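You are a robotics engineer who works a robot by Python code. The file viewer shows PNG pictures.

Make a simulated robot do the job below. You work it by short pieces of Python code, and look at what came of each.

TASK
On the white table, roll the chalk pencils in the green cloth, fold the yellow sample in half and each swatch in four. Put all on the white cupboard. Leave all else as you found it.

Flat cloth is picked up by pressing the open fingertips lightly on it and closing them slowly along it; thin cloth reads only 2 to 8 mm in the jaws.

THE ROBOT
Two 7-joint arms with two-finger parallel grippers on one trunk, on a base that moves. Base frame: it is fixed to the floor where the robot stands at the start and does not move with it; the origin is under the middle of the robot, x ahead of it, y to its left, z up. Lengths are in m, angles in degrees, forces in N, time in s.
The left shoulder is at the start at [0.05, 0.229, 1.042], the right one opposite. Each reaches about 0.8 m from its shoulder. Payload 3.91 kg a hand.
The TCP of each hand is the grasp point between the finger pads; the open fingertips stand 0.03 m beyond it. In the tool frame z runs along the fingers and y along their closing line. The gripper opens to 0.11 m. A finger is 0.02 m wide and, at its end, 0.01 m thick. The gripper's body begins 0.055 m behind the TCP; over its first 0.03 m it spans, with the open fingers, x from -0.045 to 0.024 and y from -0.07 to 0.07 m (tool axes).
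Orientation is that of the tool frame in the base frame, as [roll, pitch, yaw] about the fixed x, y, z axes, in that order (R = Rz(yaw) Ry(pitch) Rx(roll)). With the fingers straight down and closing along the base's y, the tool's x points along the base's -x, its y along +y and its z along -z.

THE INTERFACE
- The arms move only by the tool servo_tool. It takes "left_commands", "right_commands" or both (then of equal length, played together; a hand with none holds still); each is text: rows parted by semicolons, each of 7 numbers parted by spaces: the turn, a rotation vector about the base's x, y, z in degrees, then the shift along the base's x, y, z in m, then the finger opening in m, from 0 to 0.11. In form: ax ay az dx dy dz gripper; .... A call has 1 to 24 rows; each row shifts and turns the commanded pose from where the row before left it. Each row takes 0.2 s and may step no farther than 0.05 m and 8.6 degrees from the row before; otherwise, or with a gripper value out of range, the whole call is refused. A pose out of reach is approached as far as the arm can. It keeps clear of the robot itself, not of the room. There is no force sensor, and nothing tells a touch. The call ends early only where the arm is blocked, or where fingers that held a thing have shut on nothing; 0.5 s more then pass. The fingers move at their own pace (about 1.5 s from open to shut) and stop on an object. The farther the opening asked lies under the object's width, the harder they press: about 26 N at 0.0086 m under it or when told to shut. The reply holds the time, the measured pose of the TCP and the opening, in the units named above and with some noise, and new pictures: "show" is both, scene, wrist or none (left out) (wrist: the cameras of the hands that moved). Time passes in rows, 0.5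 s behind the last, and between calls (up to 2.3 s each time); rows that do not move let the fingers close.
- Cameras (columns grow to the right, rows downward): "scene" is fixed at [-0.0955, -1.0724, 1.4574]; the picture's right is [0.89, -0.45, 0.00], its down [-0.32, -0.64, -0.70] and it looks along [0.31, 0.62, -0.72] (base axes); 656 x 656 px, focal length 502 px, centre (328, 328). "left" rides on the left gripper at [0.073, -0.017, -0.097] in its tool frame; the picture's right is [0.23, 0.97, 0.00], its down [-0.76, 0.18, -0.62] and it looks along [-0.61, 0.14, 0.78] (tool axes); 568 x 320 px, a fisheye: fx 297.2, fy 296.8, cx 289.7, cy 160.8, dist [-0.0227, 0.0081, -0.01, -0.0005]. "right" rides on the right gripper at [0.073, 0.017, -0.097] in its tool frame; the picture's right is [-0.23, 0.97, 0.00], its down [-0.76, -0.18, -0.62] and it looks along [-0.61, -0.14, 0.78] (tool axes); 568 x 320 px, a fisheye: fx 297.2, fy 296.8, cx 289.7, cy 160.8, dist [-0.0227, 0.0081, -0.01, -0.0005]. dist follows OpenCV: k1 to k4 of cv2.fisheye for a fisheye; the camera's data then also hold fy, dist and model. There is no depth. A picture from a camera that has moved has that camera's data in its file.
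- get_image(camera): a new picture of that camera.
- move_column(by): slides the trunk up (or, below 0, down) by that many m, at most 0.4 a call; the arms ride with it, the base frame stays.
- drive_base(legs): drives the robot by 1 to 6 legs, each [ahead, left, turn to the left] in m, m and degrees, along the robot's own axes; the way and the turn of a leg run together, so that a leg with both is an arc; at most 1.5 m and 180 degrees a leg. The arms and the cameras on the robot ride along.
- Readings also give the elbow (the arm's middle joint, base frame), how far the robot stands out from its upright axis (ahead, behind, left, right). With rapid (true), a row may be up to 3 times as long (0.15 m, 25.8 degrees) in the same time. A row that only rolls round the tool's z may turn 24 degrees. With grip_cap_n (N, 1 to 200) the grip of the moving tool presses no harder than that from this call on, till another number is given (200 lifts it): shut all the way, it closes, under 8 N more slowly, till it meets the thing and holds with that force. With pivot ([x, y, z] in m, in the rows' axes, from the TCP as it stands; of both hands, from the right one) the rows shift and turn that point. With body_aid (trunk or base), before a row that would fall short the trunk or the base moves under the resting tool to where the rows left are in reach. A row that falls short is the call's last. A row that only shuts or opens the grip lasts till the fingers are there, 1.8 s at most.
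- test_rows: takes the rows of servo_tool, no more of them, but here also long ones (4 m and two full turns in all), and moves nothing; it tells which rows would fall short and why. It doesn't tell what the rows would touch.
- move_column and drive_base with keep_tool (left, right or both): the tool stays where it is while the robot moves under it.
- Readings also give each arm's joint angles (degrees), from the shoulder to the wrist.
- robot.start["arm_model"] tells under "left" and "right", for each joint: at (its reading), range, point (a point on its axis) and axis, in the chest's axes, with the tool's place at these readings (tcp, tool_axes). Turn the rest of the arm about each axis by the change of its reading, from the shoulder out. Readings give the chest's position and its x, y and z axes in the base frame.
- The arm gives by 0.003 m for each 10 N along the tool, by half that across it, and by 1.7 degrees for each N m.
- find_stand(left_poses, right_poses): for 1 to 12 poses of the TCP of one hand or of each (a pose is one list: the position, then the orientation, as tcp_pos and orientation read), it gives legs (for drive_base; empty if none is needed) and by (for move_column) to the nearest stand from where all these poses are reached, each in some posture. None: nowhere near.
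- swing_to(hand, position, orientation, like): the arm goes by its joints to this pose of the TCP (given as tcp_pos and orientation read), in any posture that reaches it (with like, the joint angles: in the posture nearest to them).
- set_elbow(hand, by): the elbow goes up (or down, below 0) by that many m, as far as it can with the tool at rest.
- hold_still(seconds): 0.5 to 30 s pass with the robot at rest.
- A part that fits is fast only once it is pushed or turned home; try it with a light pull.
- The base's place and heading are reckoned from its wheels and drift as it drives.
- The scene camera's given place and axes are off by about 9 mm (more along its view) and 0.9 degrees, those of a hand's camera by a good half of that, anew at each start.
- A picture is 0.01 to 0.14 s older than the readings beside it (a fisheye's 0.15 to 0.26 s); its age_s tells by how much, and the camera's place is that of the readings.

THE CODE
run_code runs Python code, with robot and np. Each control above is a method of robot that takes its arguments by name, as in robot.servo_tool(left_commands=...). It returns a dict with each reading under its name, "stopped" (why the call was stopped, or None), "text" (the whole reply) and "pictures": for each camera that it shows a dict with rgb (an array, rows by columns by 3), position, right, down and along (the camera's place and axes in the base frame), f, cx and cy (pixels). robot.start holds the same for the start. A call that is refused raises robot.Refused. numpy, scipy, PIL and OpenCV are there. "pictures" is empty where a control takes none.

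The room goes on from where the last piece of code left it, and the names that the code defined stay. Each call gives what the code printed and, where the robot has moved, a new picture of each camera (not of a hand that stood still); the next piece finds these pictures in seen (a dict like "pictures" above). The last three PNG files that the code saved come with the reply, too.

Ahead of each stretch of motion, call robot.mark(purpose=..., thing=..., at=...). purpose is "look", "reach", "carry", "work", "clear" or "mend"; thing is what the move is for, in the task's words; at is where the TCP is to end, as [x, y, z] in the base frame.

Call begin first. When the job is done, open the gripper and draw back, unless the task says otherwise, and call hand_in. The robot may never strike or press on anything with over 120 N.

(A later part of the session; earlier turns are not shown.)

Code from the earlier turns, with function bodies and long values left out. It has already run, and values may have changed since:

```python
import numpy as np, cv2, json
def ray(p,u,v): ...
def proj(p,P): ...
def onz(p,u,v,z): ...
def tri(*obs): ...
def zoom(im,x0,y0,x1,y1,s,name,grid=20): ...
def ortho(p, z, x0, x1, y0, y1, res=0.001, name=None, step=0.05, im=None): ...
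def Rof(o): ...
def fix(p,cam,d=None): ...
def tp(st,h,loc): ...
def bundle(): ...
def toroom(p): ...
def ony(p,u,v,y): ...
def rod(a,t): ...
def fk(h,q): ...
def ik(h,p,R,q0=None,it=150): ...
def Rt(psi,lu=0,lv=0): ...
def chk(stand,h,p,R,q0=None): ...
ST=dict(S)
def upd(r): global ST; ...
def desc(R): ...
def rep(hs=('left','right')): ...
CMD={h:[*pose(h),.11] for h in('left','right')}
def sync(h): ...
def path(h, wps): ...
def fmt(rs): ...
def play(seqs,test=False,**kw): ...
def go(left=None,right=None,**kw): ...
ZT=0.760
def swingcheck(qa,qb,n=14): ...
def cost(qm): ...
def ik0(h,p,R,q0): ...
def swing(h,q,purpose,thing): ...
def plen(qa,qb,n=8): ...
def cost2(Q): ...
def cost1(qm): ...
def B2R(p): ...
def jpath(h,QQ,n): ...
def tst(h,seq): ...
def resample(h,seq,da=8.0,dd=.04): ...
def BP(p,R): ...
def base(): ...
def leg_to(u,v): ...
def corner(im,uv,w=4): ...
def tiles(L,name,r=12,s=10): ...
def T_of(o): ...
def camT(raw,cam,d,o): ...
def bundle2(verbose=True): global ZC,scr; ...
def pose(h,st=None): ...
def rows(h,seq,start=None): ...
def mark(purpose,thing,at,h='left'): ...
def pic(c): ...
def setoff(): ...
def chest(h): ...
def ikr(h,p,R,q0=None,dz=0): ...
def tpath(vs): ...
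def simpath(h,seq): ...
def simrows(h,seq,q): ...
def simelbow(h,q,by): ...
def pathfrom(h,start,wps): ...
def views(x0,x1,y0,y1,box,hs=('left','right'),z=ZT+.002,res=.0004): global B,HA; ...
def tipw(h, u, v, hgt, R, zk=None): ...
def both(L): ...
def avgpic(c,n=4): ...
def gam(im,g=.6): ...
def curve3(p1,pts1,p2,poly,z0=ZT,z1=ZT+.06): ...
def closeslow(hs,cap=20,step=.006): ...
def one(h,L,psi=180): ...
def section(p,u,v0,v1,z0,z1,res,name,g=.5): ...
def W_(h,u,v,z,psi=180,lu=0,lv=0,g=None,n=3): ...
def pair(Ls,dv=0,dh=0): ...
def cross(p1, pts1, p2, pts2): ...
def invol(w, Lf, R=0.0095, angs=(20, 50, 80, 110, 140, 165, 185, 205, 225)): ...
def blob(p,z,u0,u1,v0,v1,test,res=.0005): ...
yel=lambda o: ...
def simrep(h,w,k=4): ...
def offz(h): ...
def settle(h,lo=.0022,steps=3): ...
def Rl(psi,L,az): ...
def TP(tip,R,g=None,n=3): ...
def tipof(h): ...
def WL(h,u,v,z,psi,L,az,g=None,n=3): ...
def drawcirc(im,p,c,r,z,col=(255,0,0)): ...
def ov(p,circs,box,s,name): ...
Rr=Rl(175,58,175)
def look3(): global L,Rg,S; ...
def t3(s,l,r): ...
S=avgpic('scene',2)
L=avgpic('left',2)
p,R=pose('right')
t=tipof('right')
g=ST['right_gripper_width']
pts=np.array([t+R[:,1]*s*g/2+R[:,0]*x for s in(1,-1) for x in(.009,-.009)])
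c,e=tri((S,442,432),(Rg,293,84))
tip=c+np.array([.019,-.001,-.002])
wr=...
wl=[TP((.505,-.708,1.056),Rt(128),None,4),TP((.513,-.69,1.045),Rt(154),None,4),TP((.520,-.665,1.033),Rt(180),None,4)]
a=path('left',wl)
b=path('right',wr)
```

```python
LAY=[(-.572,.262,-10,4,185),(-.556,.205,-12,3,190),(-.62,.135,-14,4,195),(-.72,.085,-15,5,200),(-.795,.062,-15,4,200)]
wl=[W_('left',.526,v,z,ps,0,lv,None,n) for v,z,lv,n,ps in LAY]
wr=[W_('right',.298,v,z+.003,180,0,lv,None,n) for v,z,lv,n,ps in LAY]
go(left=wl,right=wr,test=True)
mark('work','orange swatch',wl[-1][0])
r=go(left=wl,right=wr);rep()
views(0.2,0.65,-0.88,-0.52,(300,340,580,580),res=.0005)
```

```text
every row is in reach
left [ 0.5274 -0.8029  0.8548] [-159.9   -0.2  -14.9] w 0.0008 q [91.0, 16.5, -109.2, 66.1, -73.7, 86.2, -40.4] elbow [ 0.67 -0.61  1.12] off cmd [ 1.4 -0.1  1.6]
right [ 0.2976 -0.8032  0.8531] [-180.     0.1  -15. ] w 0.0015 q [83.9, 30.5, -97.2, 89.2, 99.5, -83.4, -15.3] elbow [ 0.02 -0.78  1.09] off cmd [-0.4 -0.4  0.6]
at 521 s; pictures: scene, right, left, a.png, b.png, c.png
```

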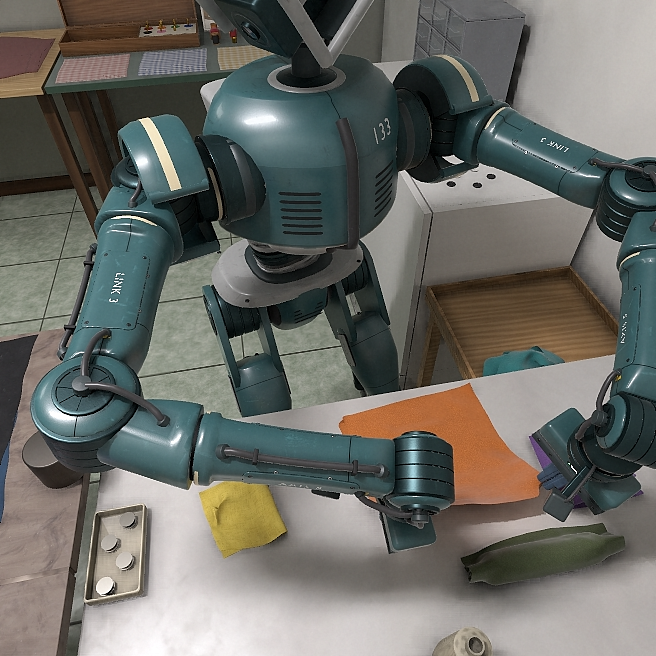

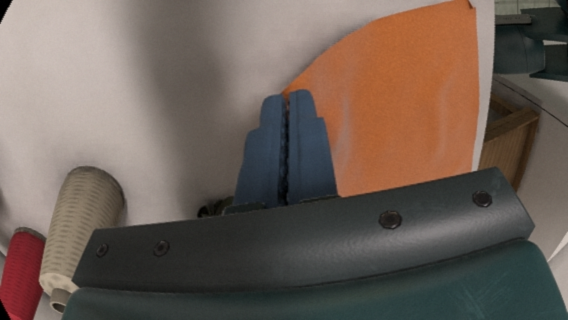

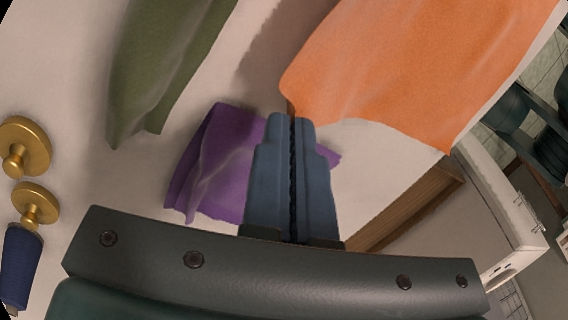

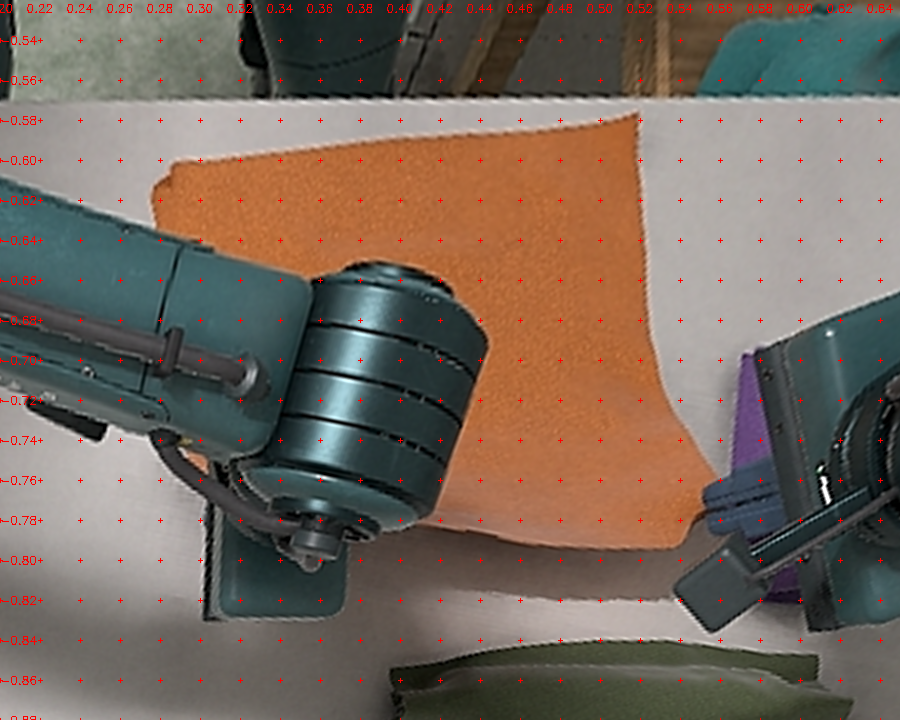

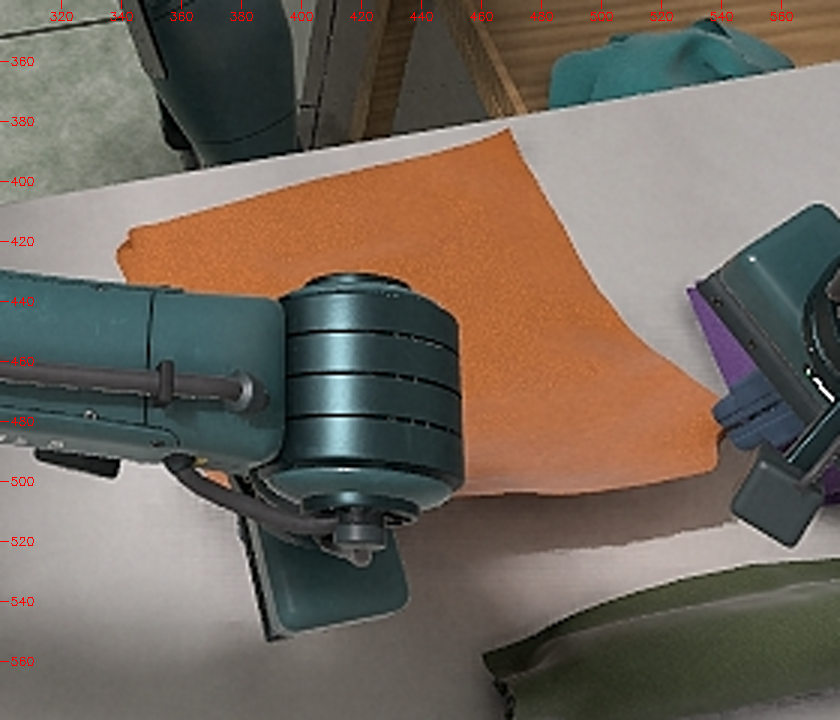

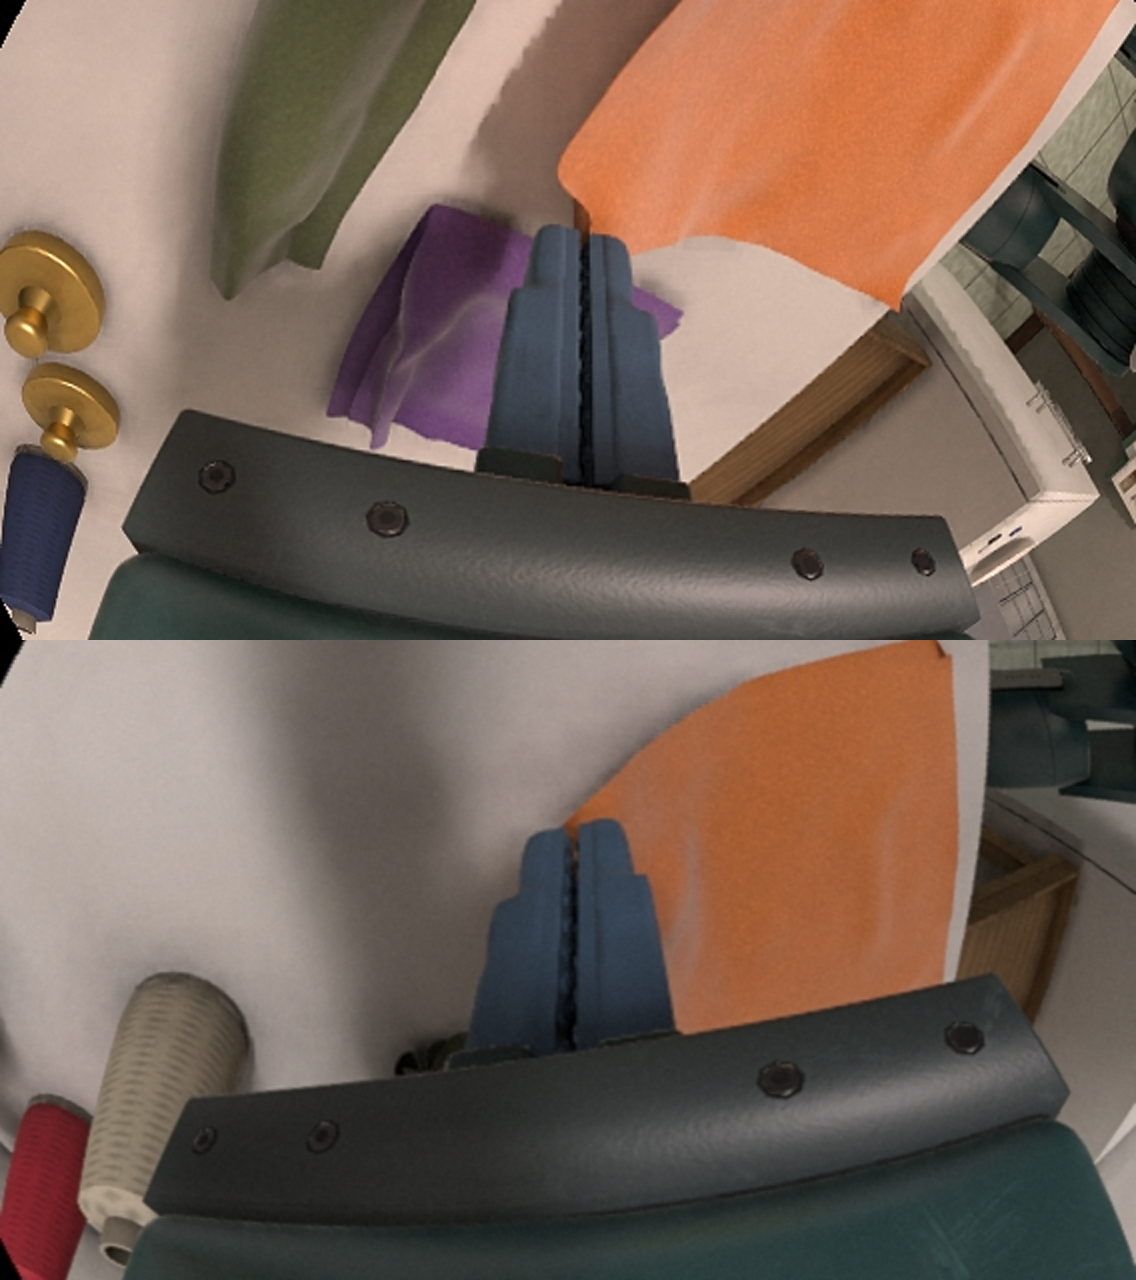

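```python
import inspect
rep(['left','right'])
look3()
views(0.2,0.62,-0.86,-0.52,(150,150,560,480))
```

```text
left [ 0.5274 -0.8029  0.8548] [-159.9   -0.2  -14.9] w 0.0008 q [91.0, 16.5, -109.2, 66.1, -73.7, 86.2, -40.4] elbow [ 0.67 -0.61  1.12] off cmd [ 1.4 -0.1  1.6]
right [ 0.2976 -0.8032  0.8531] [-180.     0.1  -15. ] w 0.0015 q [83.9, 30.5, -97.2, 89.2, 99.5, -83.4, -15.3] elbow [ 0.02 -0.78  1.09] off cmd [-0.4 -0.4  0.6]
at 521 s; pictures: a.png, b.png, c.png
```

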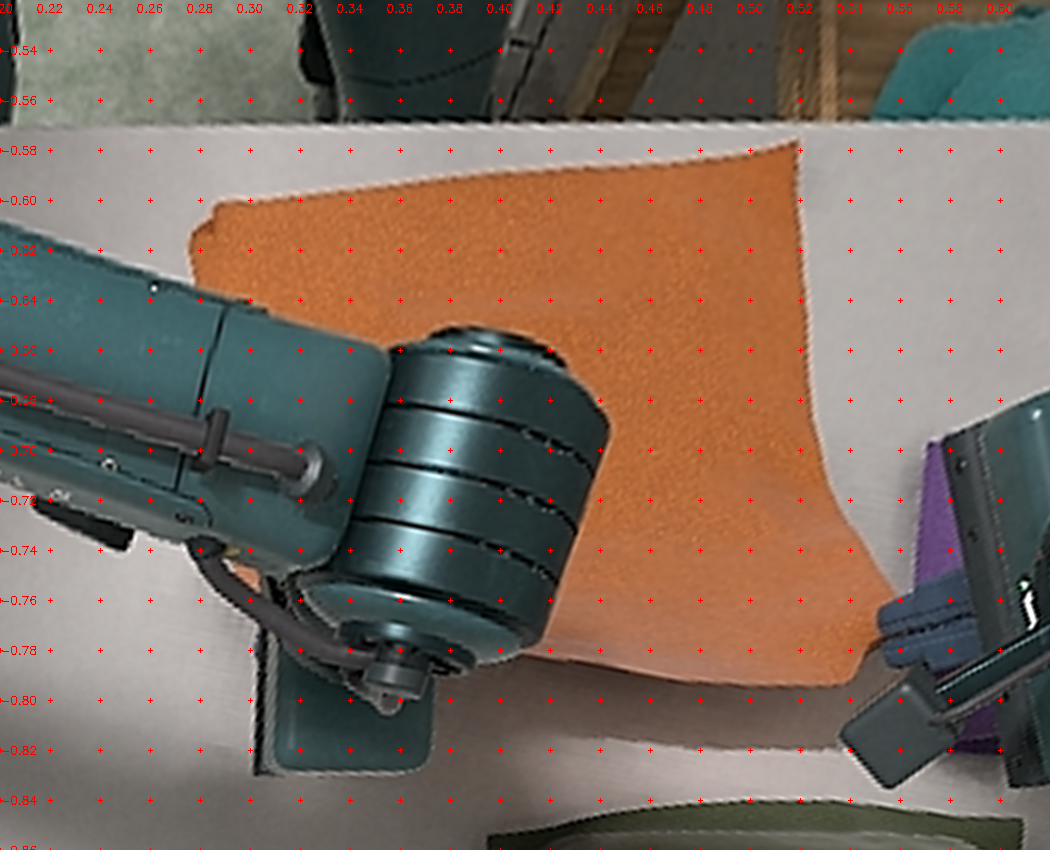

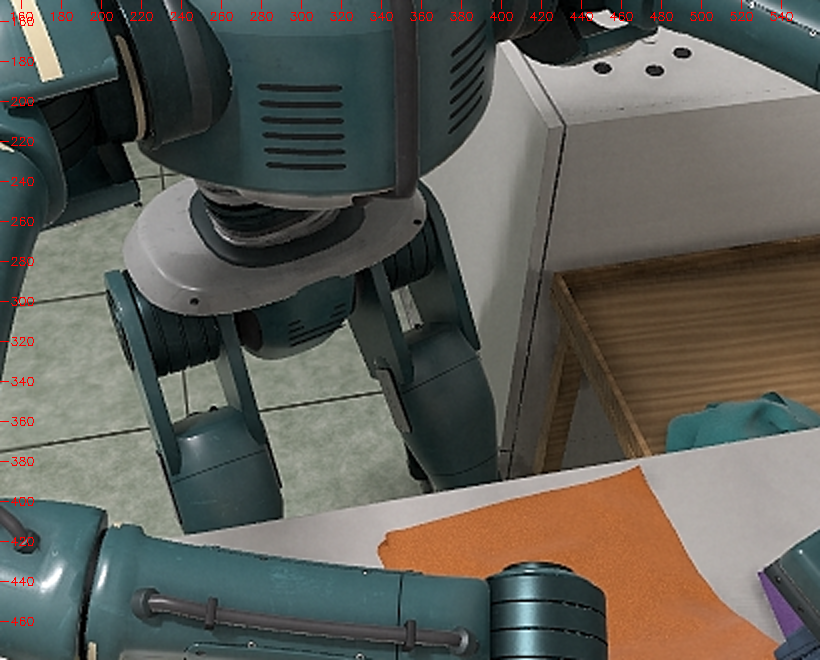

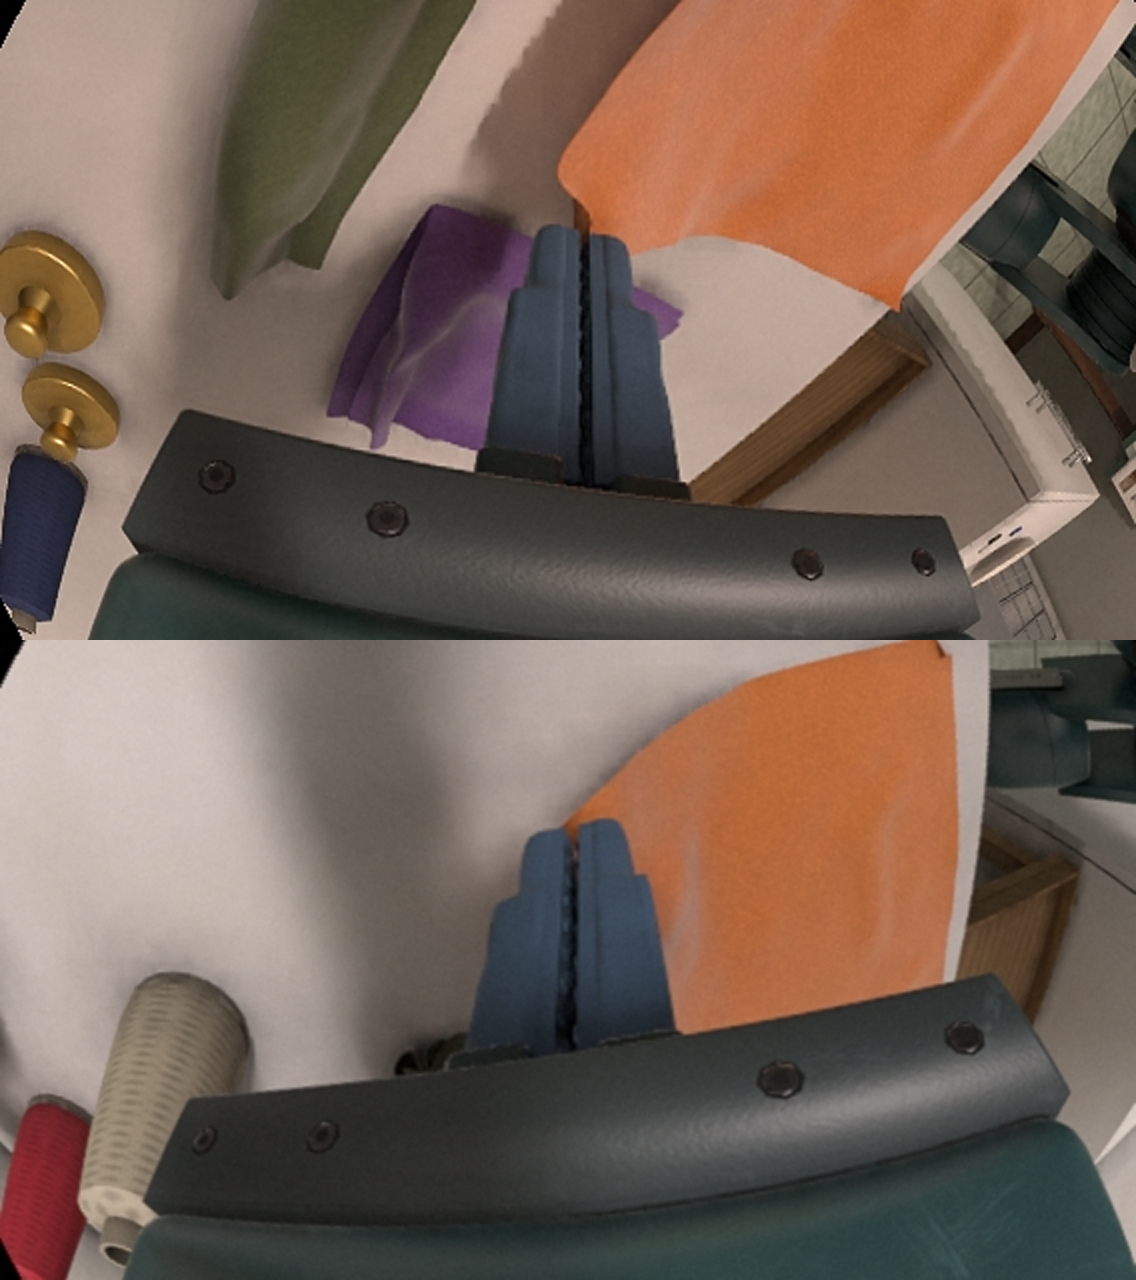

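```python
wl=[W_('left',.524,-.755,.084,176,0,-9,None,4),W_('left',.520,-.70,.090,147,0,-2,None,4),W_('left',.517,-.652,.068,118,0,4,None,4),W_('left',.515,-.620,.042,93,0,8,None,4)]
wr=[W_('right',.296,-.765,.082,181,0,-6,None,4),W_('right',.292,-.722,.086,182,0,6,None,4),W_('right',.288,-.680,.066,184,0,17,None,4),W_('right',.286,-.653,.042,185,0,24,None,4)]
print(go(left=wl,right=wr,test=True))
```

```text
every row is in reach
{'stopped': None, 'text': 'every row is in reach', 'every row is in reach': '', 'pictures': {}}
at 521 s; pictures: scene
```

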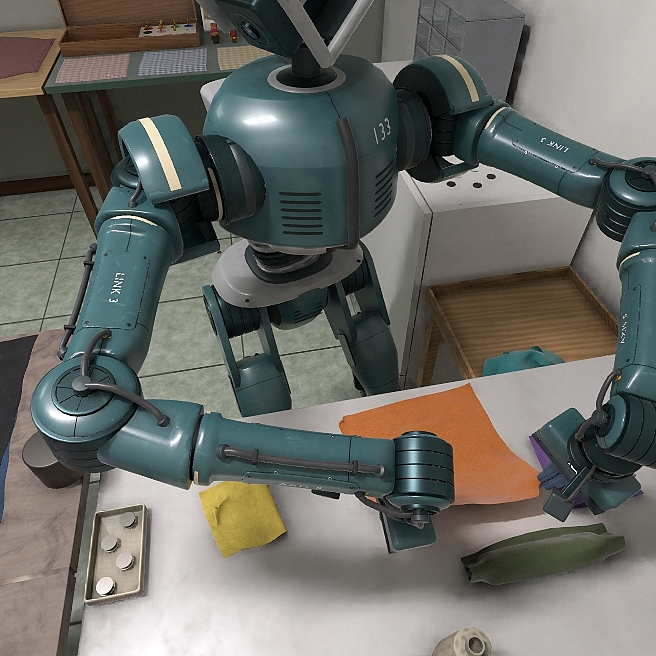

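```python
mark('work','orange swatch',(.515,-.620,.83))
r=go(left=wl,right=wr)
rep()
views(0.2,0.62,-0.80,-0.52,(320,340,560,520))
```

```text
left [ 0.5167 -0.6152  0.8358] [93.3  0.2  8.3] w 0.0008 q [94.6, 47.5, -118.2, 132.9, -113.6, 67.1, -103.7] elbow [ 0.78 -0.48  1.13] off cmd [1.7 0.6 1.9]
right [ 0.2865 -0.6415  0.829 ] [-175.2    0.1   24.1] w 0.0015 q [84.8, 17.3, -115.6, 134.8, 51.4, -93.4, 46.0] elbow [ 0.09 -0.78  1.09] off cmd [ 0.5 -0.7  1.1]
at 524 s; pictures: scene, right, left, a.png, b.png, c.png
```

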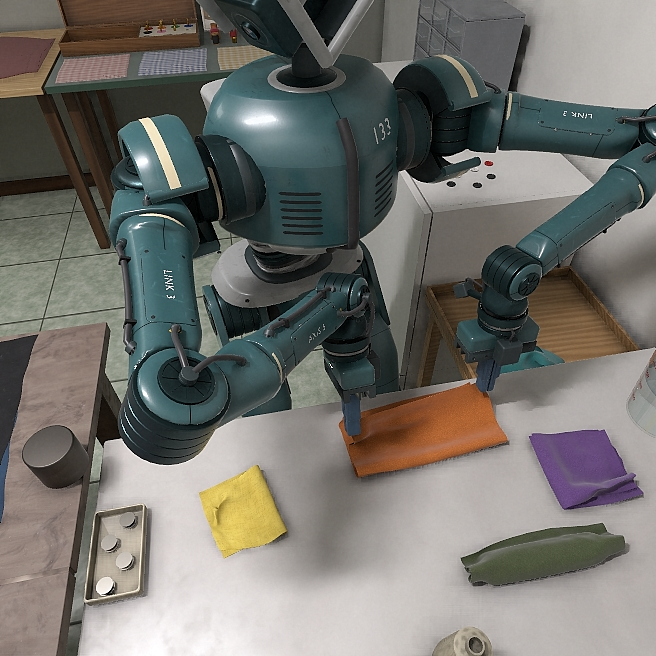

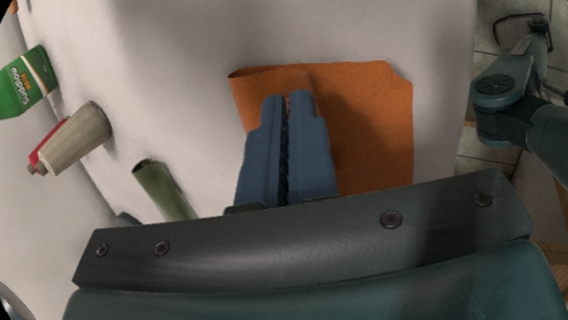

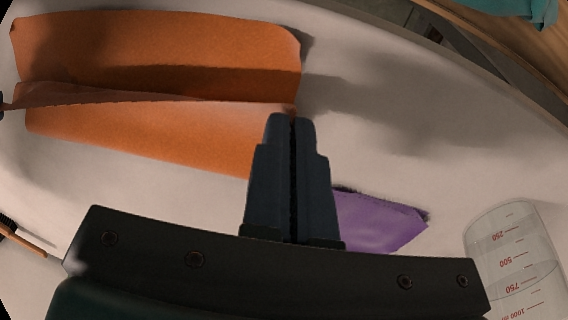

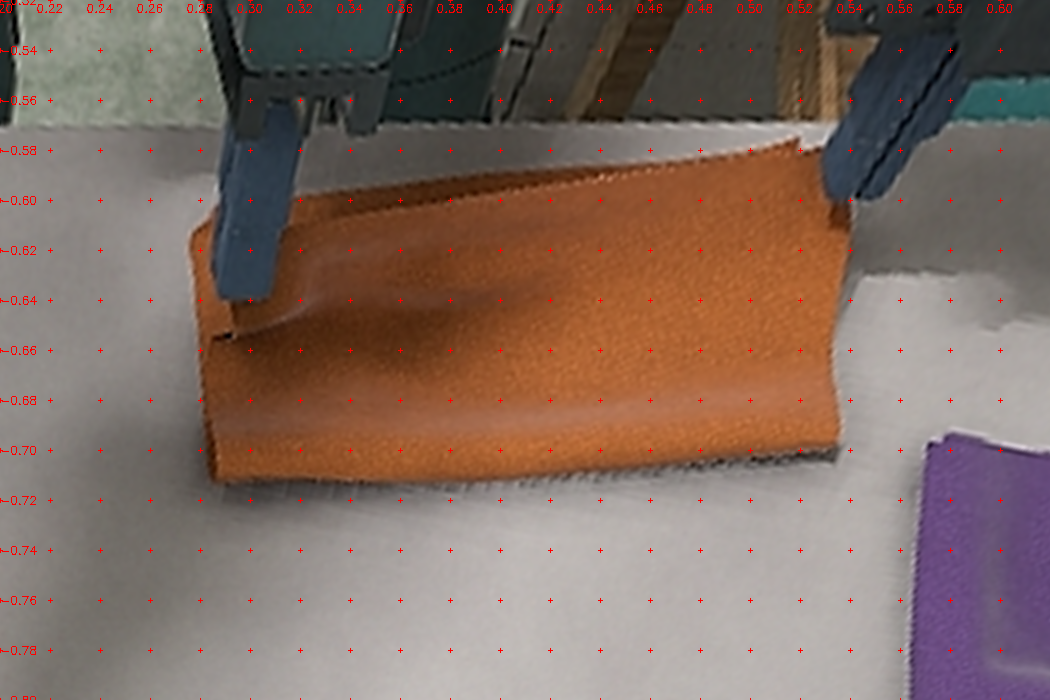

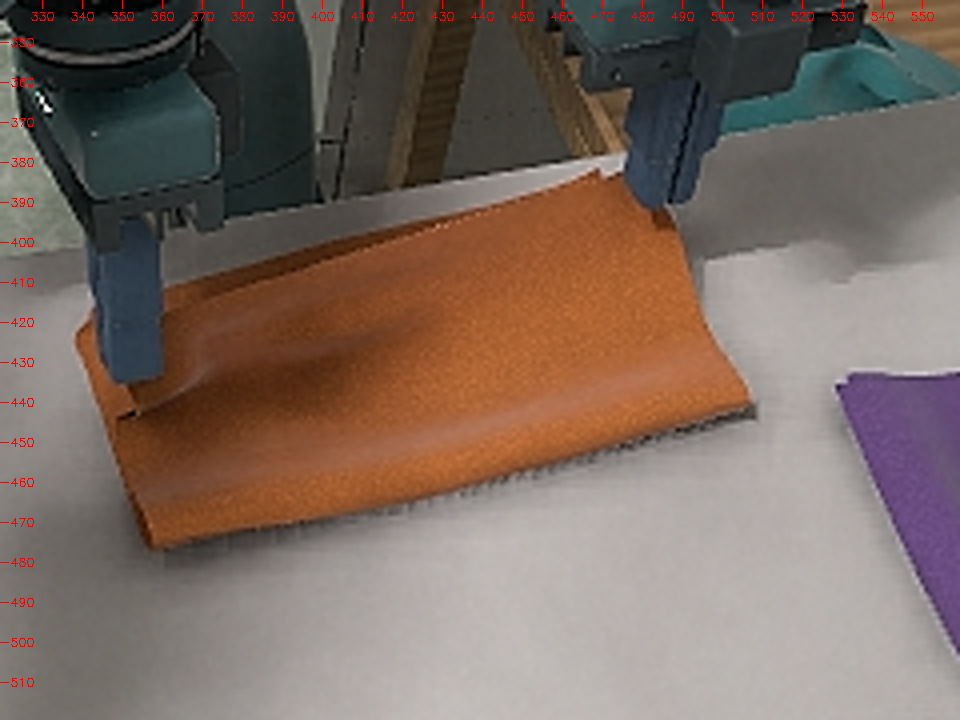

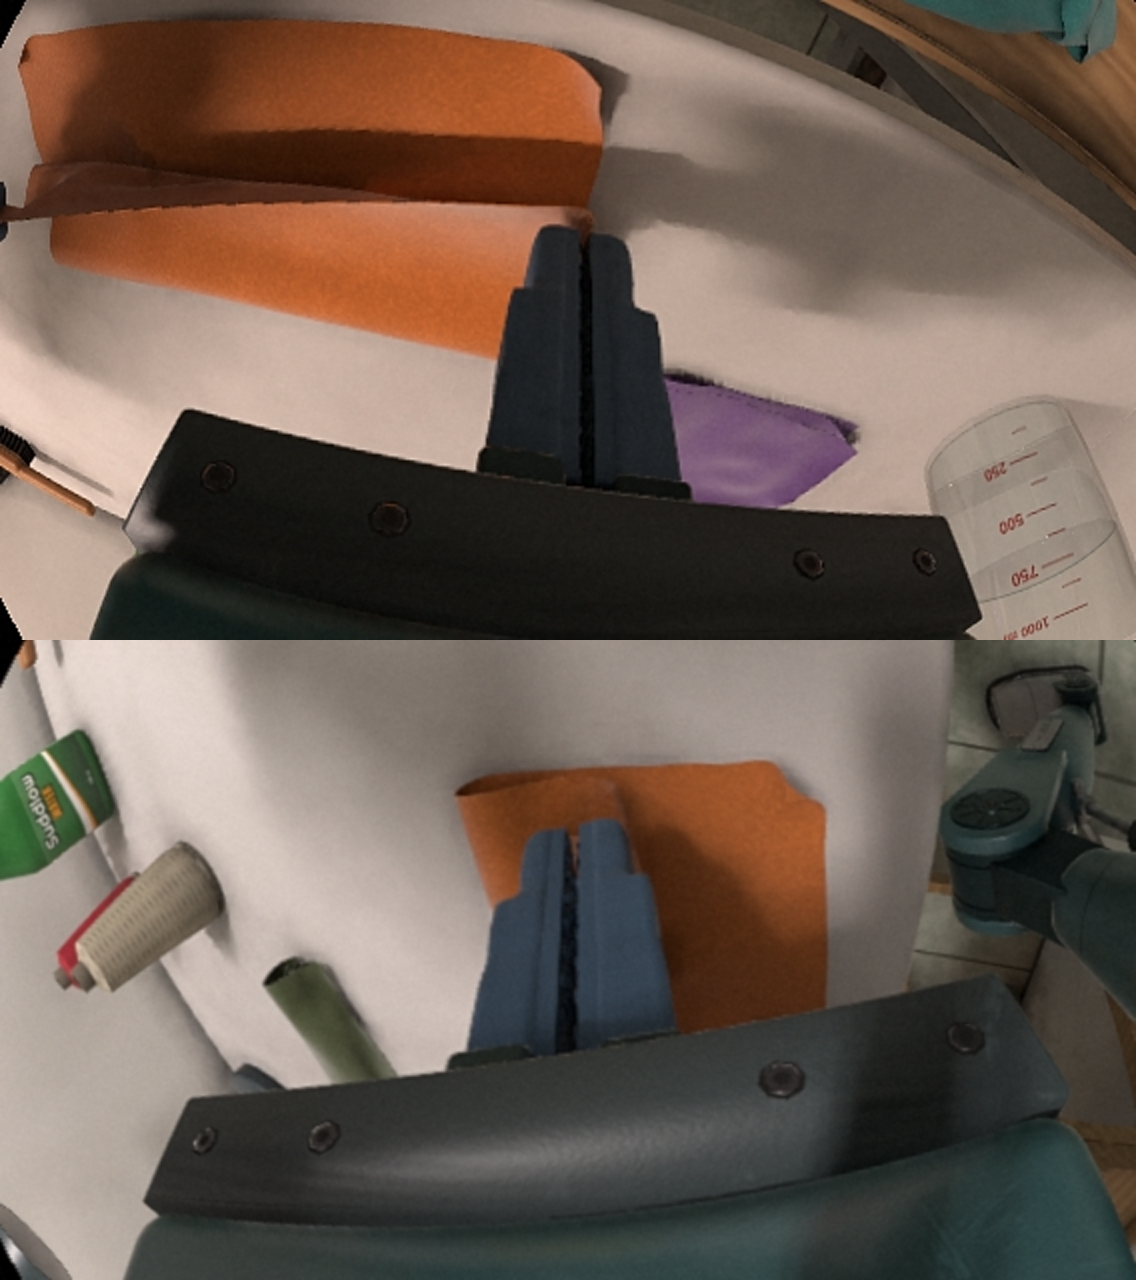

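```python
look3()
a=ortho(Rg,ZT+.002,.22,.42,-.76,-.56,.0003,'a.png',.02)
b=ortho(L,ZT+.002,.26,.58,-.76,-.54,.0003,'b.png',.02)
print('near +u corner',tri((S,469.5,382.3),(L,300,44)))
print('fold -u',tri((S,357.5,476),(Rg,228.5,78)))
print(tipof('left'),tipof('right'))
```

```text
near +u corner (array([ 0.5118, -0.5862,  0.7765]), [0.0008391818503712754, 0.0008391818503712788])
fold -u (array([ 0.2857, -0.714 ,  0.7686]), [0.0007372238596329714, 0.0007372238596330587])
[ 0.5166 -0.6196  0.8061] [ 0.2865 -0.6537  0.8016]
at 524 s; pictures: a.png, b.png
```

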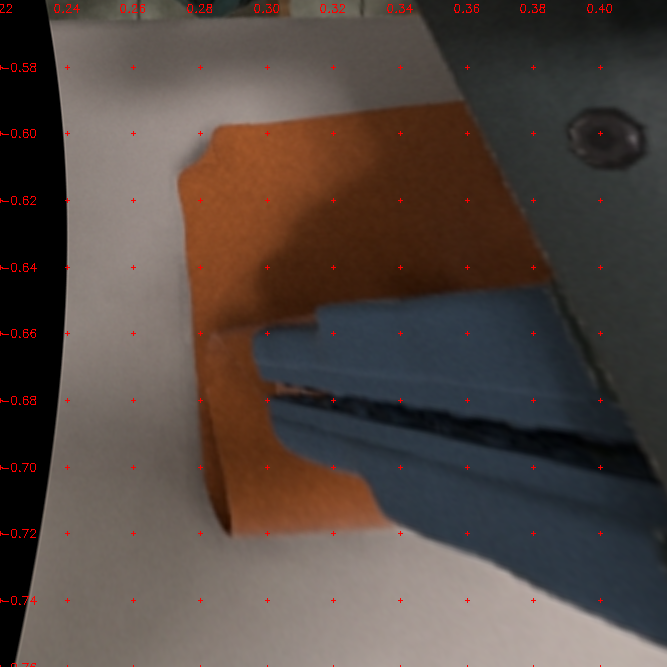

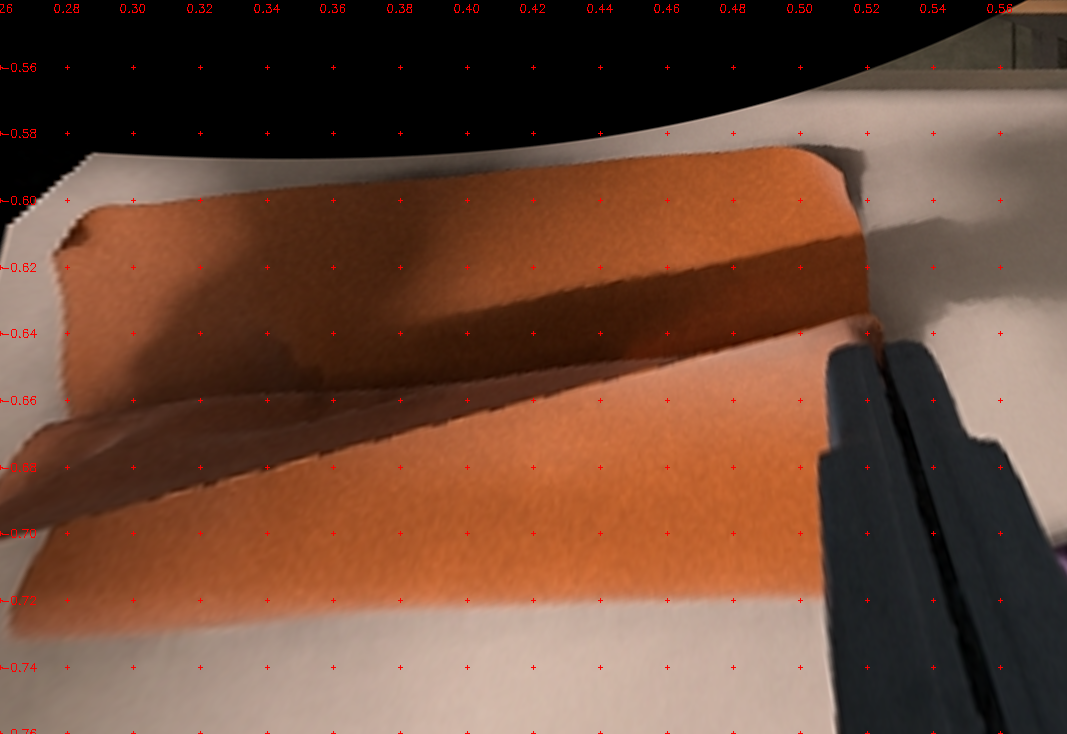

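```python
S=avgpic('scene',5);Rg=avgpic('right',4)
zoom(S['rgb'],330,400,400,485,12,'a.png',5)
zoom(gam(Rg['rgb'],0.6) if 'gam' in globals() else Rg['rgb'],215,45,345,135,9,'b.png',10)
zoom(S['rgb'],455,370,520,455,12,'c.png',5)
```

```text
at 524 s; pictures: a.png, b.png, c.png
```

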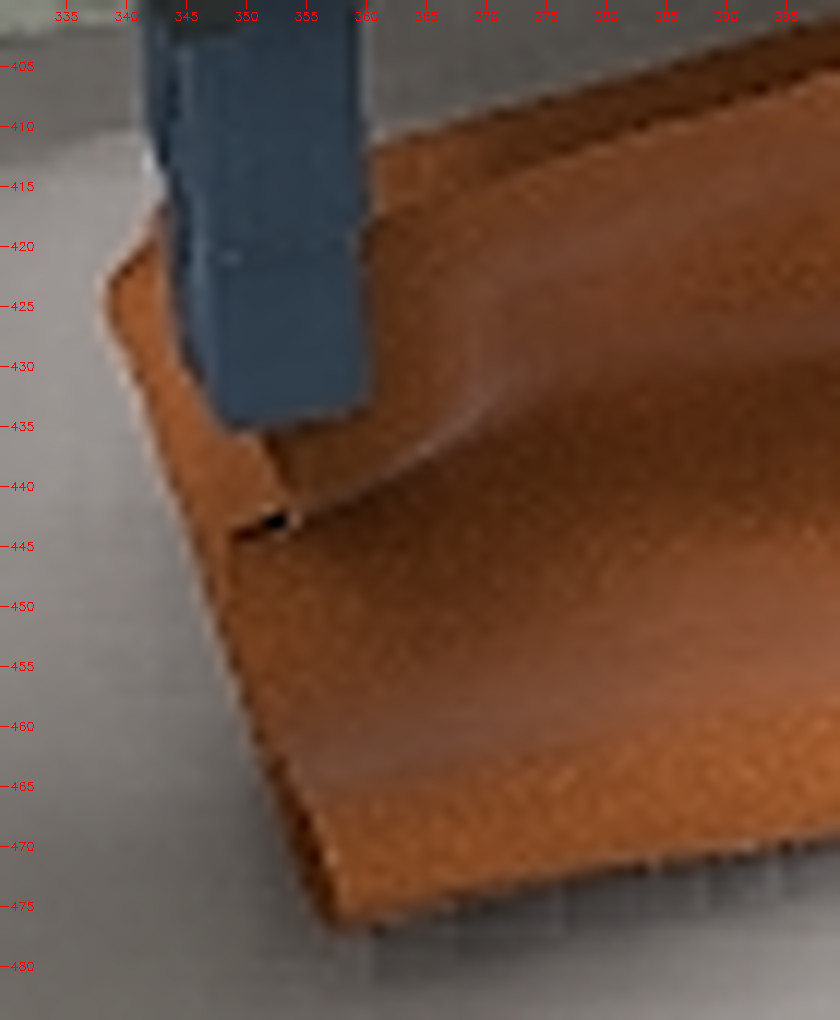

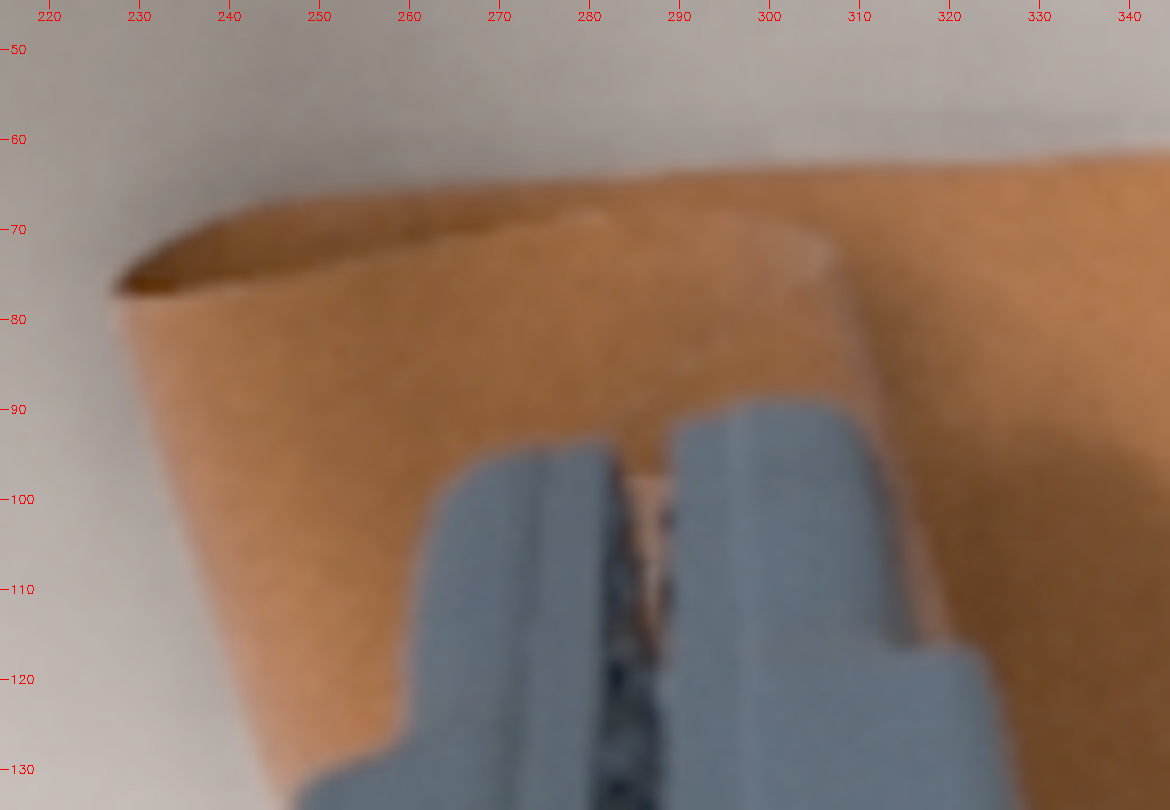

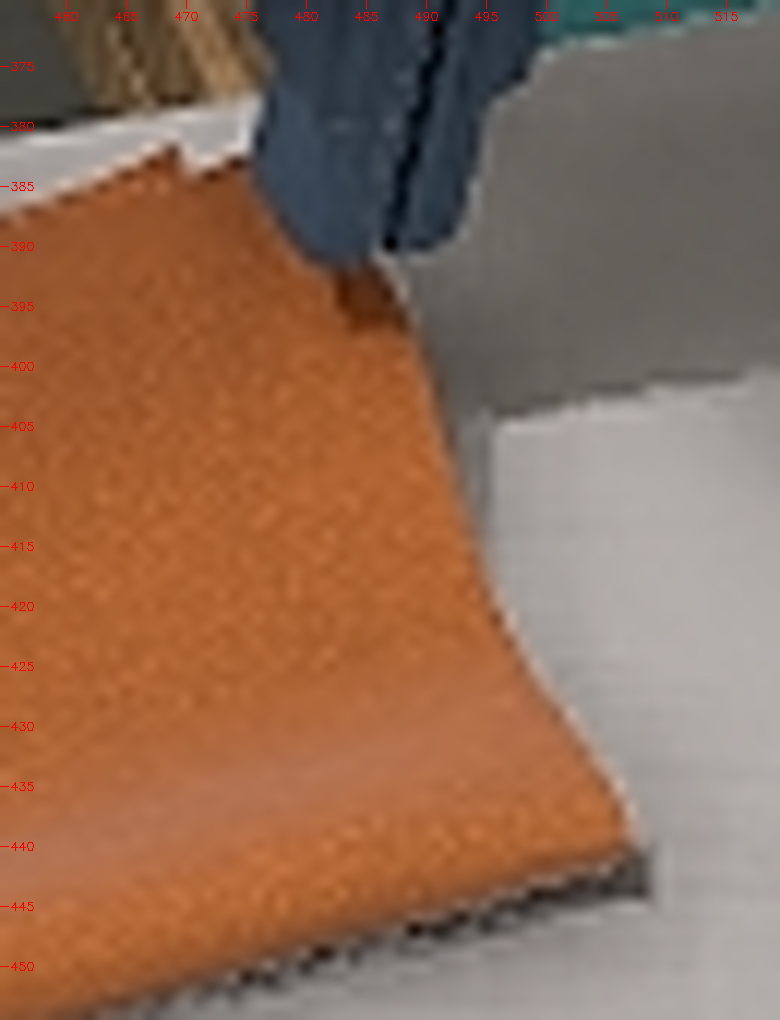

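```python
wl=[W_('left',.513,-.604,.031,94,0,9,None,2),W_('left',.5115,-.594,.017,95,0,10,None,2)]
wr=[W_('right',.284,-.634,.029,185,0,26,None,2),W_('right',.283,-.620,.016,185,0,27,None,2)]
mark('work','orange swatch',(.5115,-.589,.81))
r=go(left=wl,right=wr)
rep()
views(0.24,0.58,-0.76,-0.54,(320,350,540,500))
```

```text
left [ 0.5127 -0.5892  0.8107] [95.2  0.2 10.1] w 0.0008 q [90.4, 48.4, -122.2, 136.7, -124.8, 66.2, -95.2] elbow [ 0.79 -0.48  1.11] off cmd [ 1.2 -0.4  1.9]
right [ 0.2831 -0.6072  0.8018] [-175.1    0.2   27. ] w 0.0015 q [78.7, 10.2, -120.8, 134.7, 44.6, -99.4, 54.6] elbow [ 0.13 -0.77  1.05] off cmd [ 0.1 -0.9  0.6]
at 526 s; pictures: scene, right, left, a.png, b.png, c.png
```

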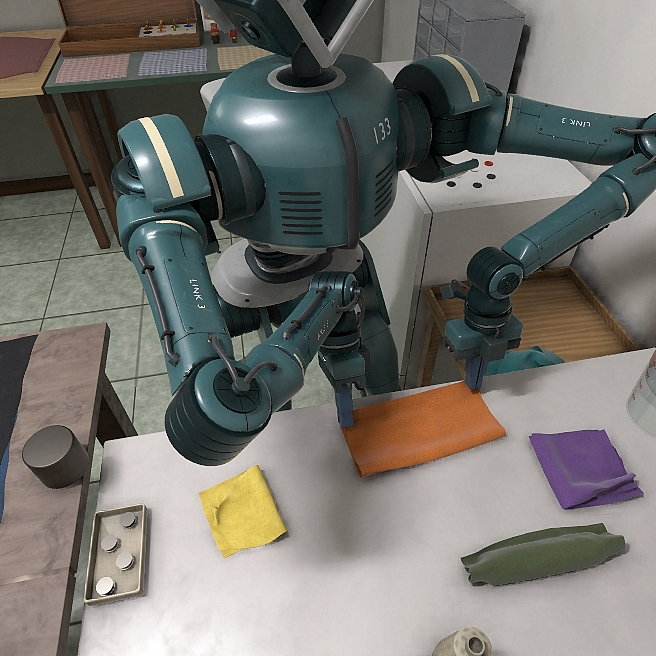

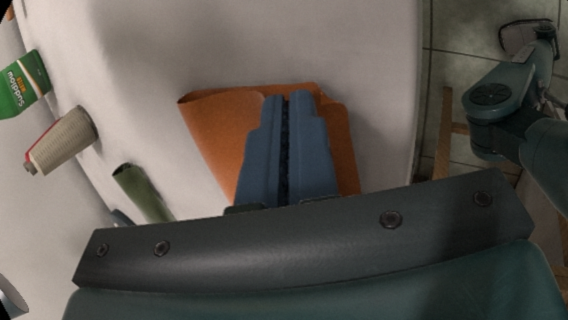

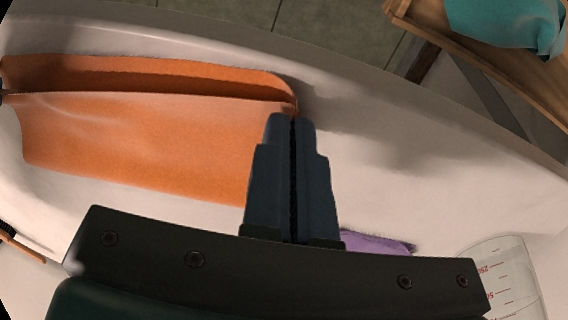

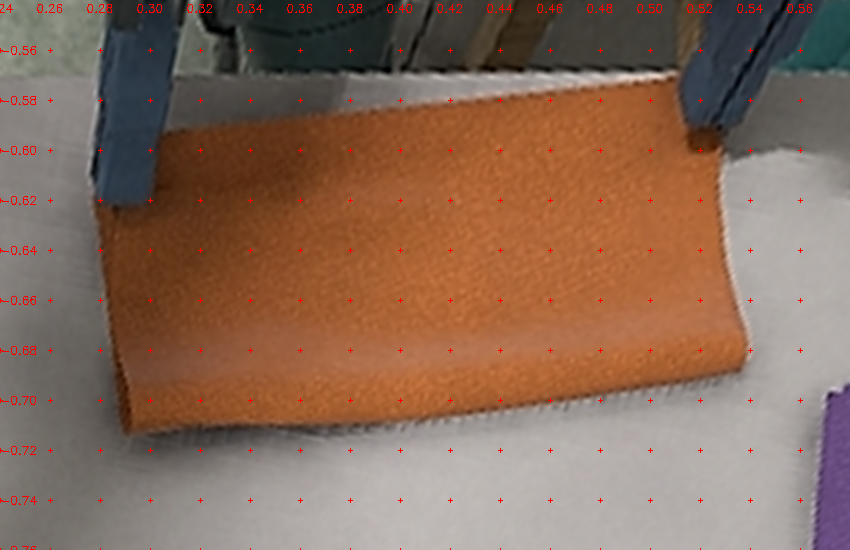

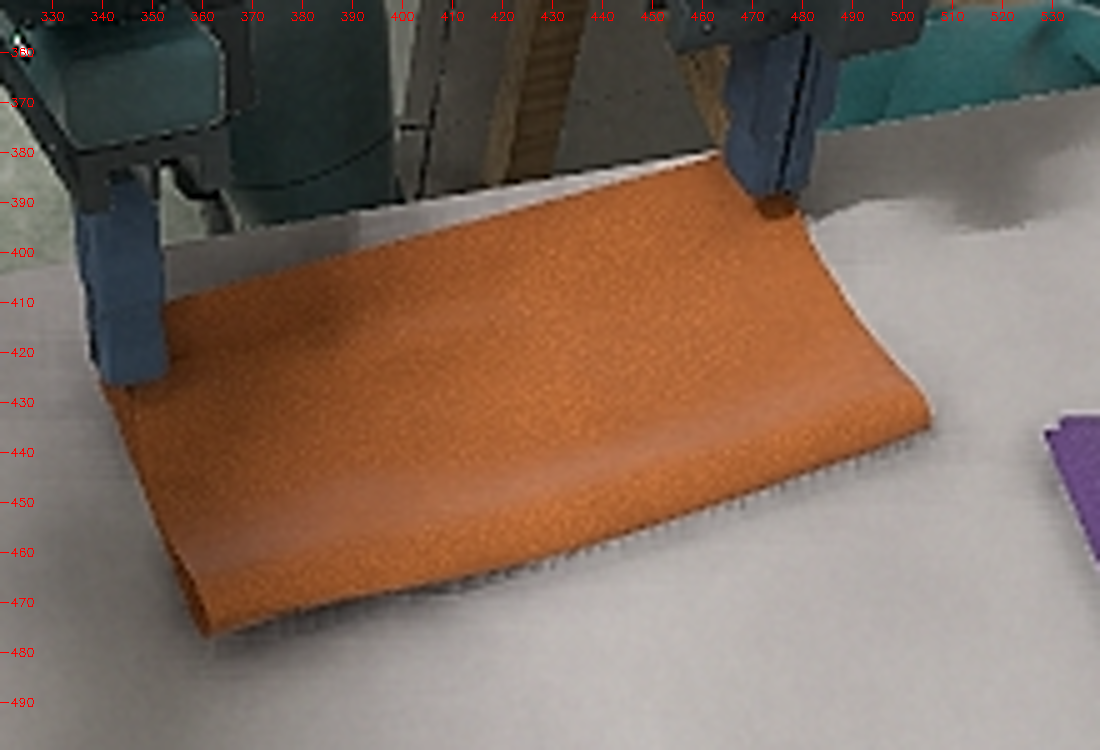

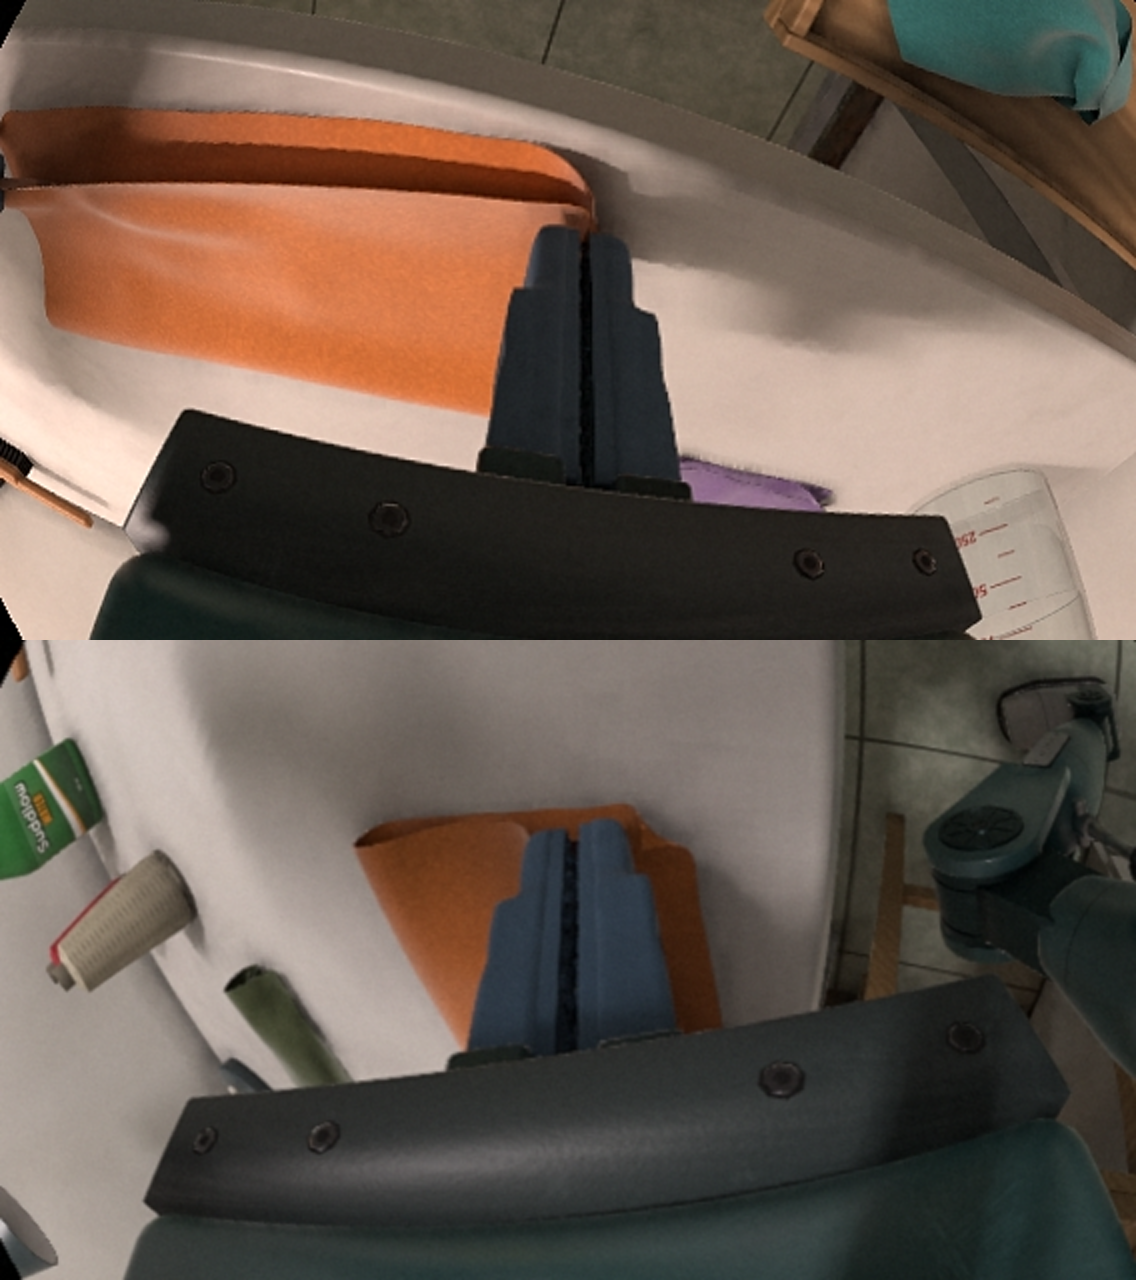

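```python
mark('clear','orange swatch',(.505,-.59,.86))
play({h:[(CMD[h][0],CMD[h][1],.016)] for h in('left','right')})
wl=[W_('left',.511,-.591,.035,95,0,9,.02,2),W_('left',.50,-.595,.065,95,0,6,.028,2)]
wr=[W_('right',.282,-.608,.036,185,0,26,.02,2),W_('right',.268,-.612,.07,184,0,19,.024,2)]
r=go(left=wl,right=wr)
rep()
views(0.24,0.58,-0.76,-0.54,(320,350,540,500))
```

```text
left [ 0.5018 -0.5919  0.8591] [95.1  0.1  6. ] w 0.0277 q [97.2, 46.6, -116.3, 137.8, -108.7, 70.7, -98.2] elbow [ 0.78 -0.49  1.14] off cmd [ 1.8 -0.   2. ]
right [ 0.2682 -0.6034  0.8559] [-176.2    0.3   19.3] w 0.0236 q [83.4, 18.4, -109.5, 142.3, 57.8, -97.9, 50.1] elbow [ 0.09 -0.78  1.08] off cmd [ 0.2 -1.2 -0.9]
at 528 s; pictures: scene, right, left, a.png, b.png, c.png
```

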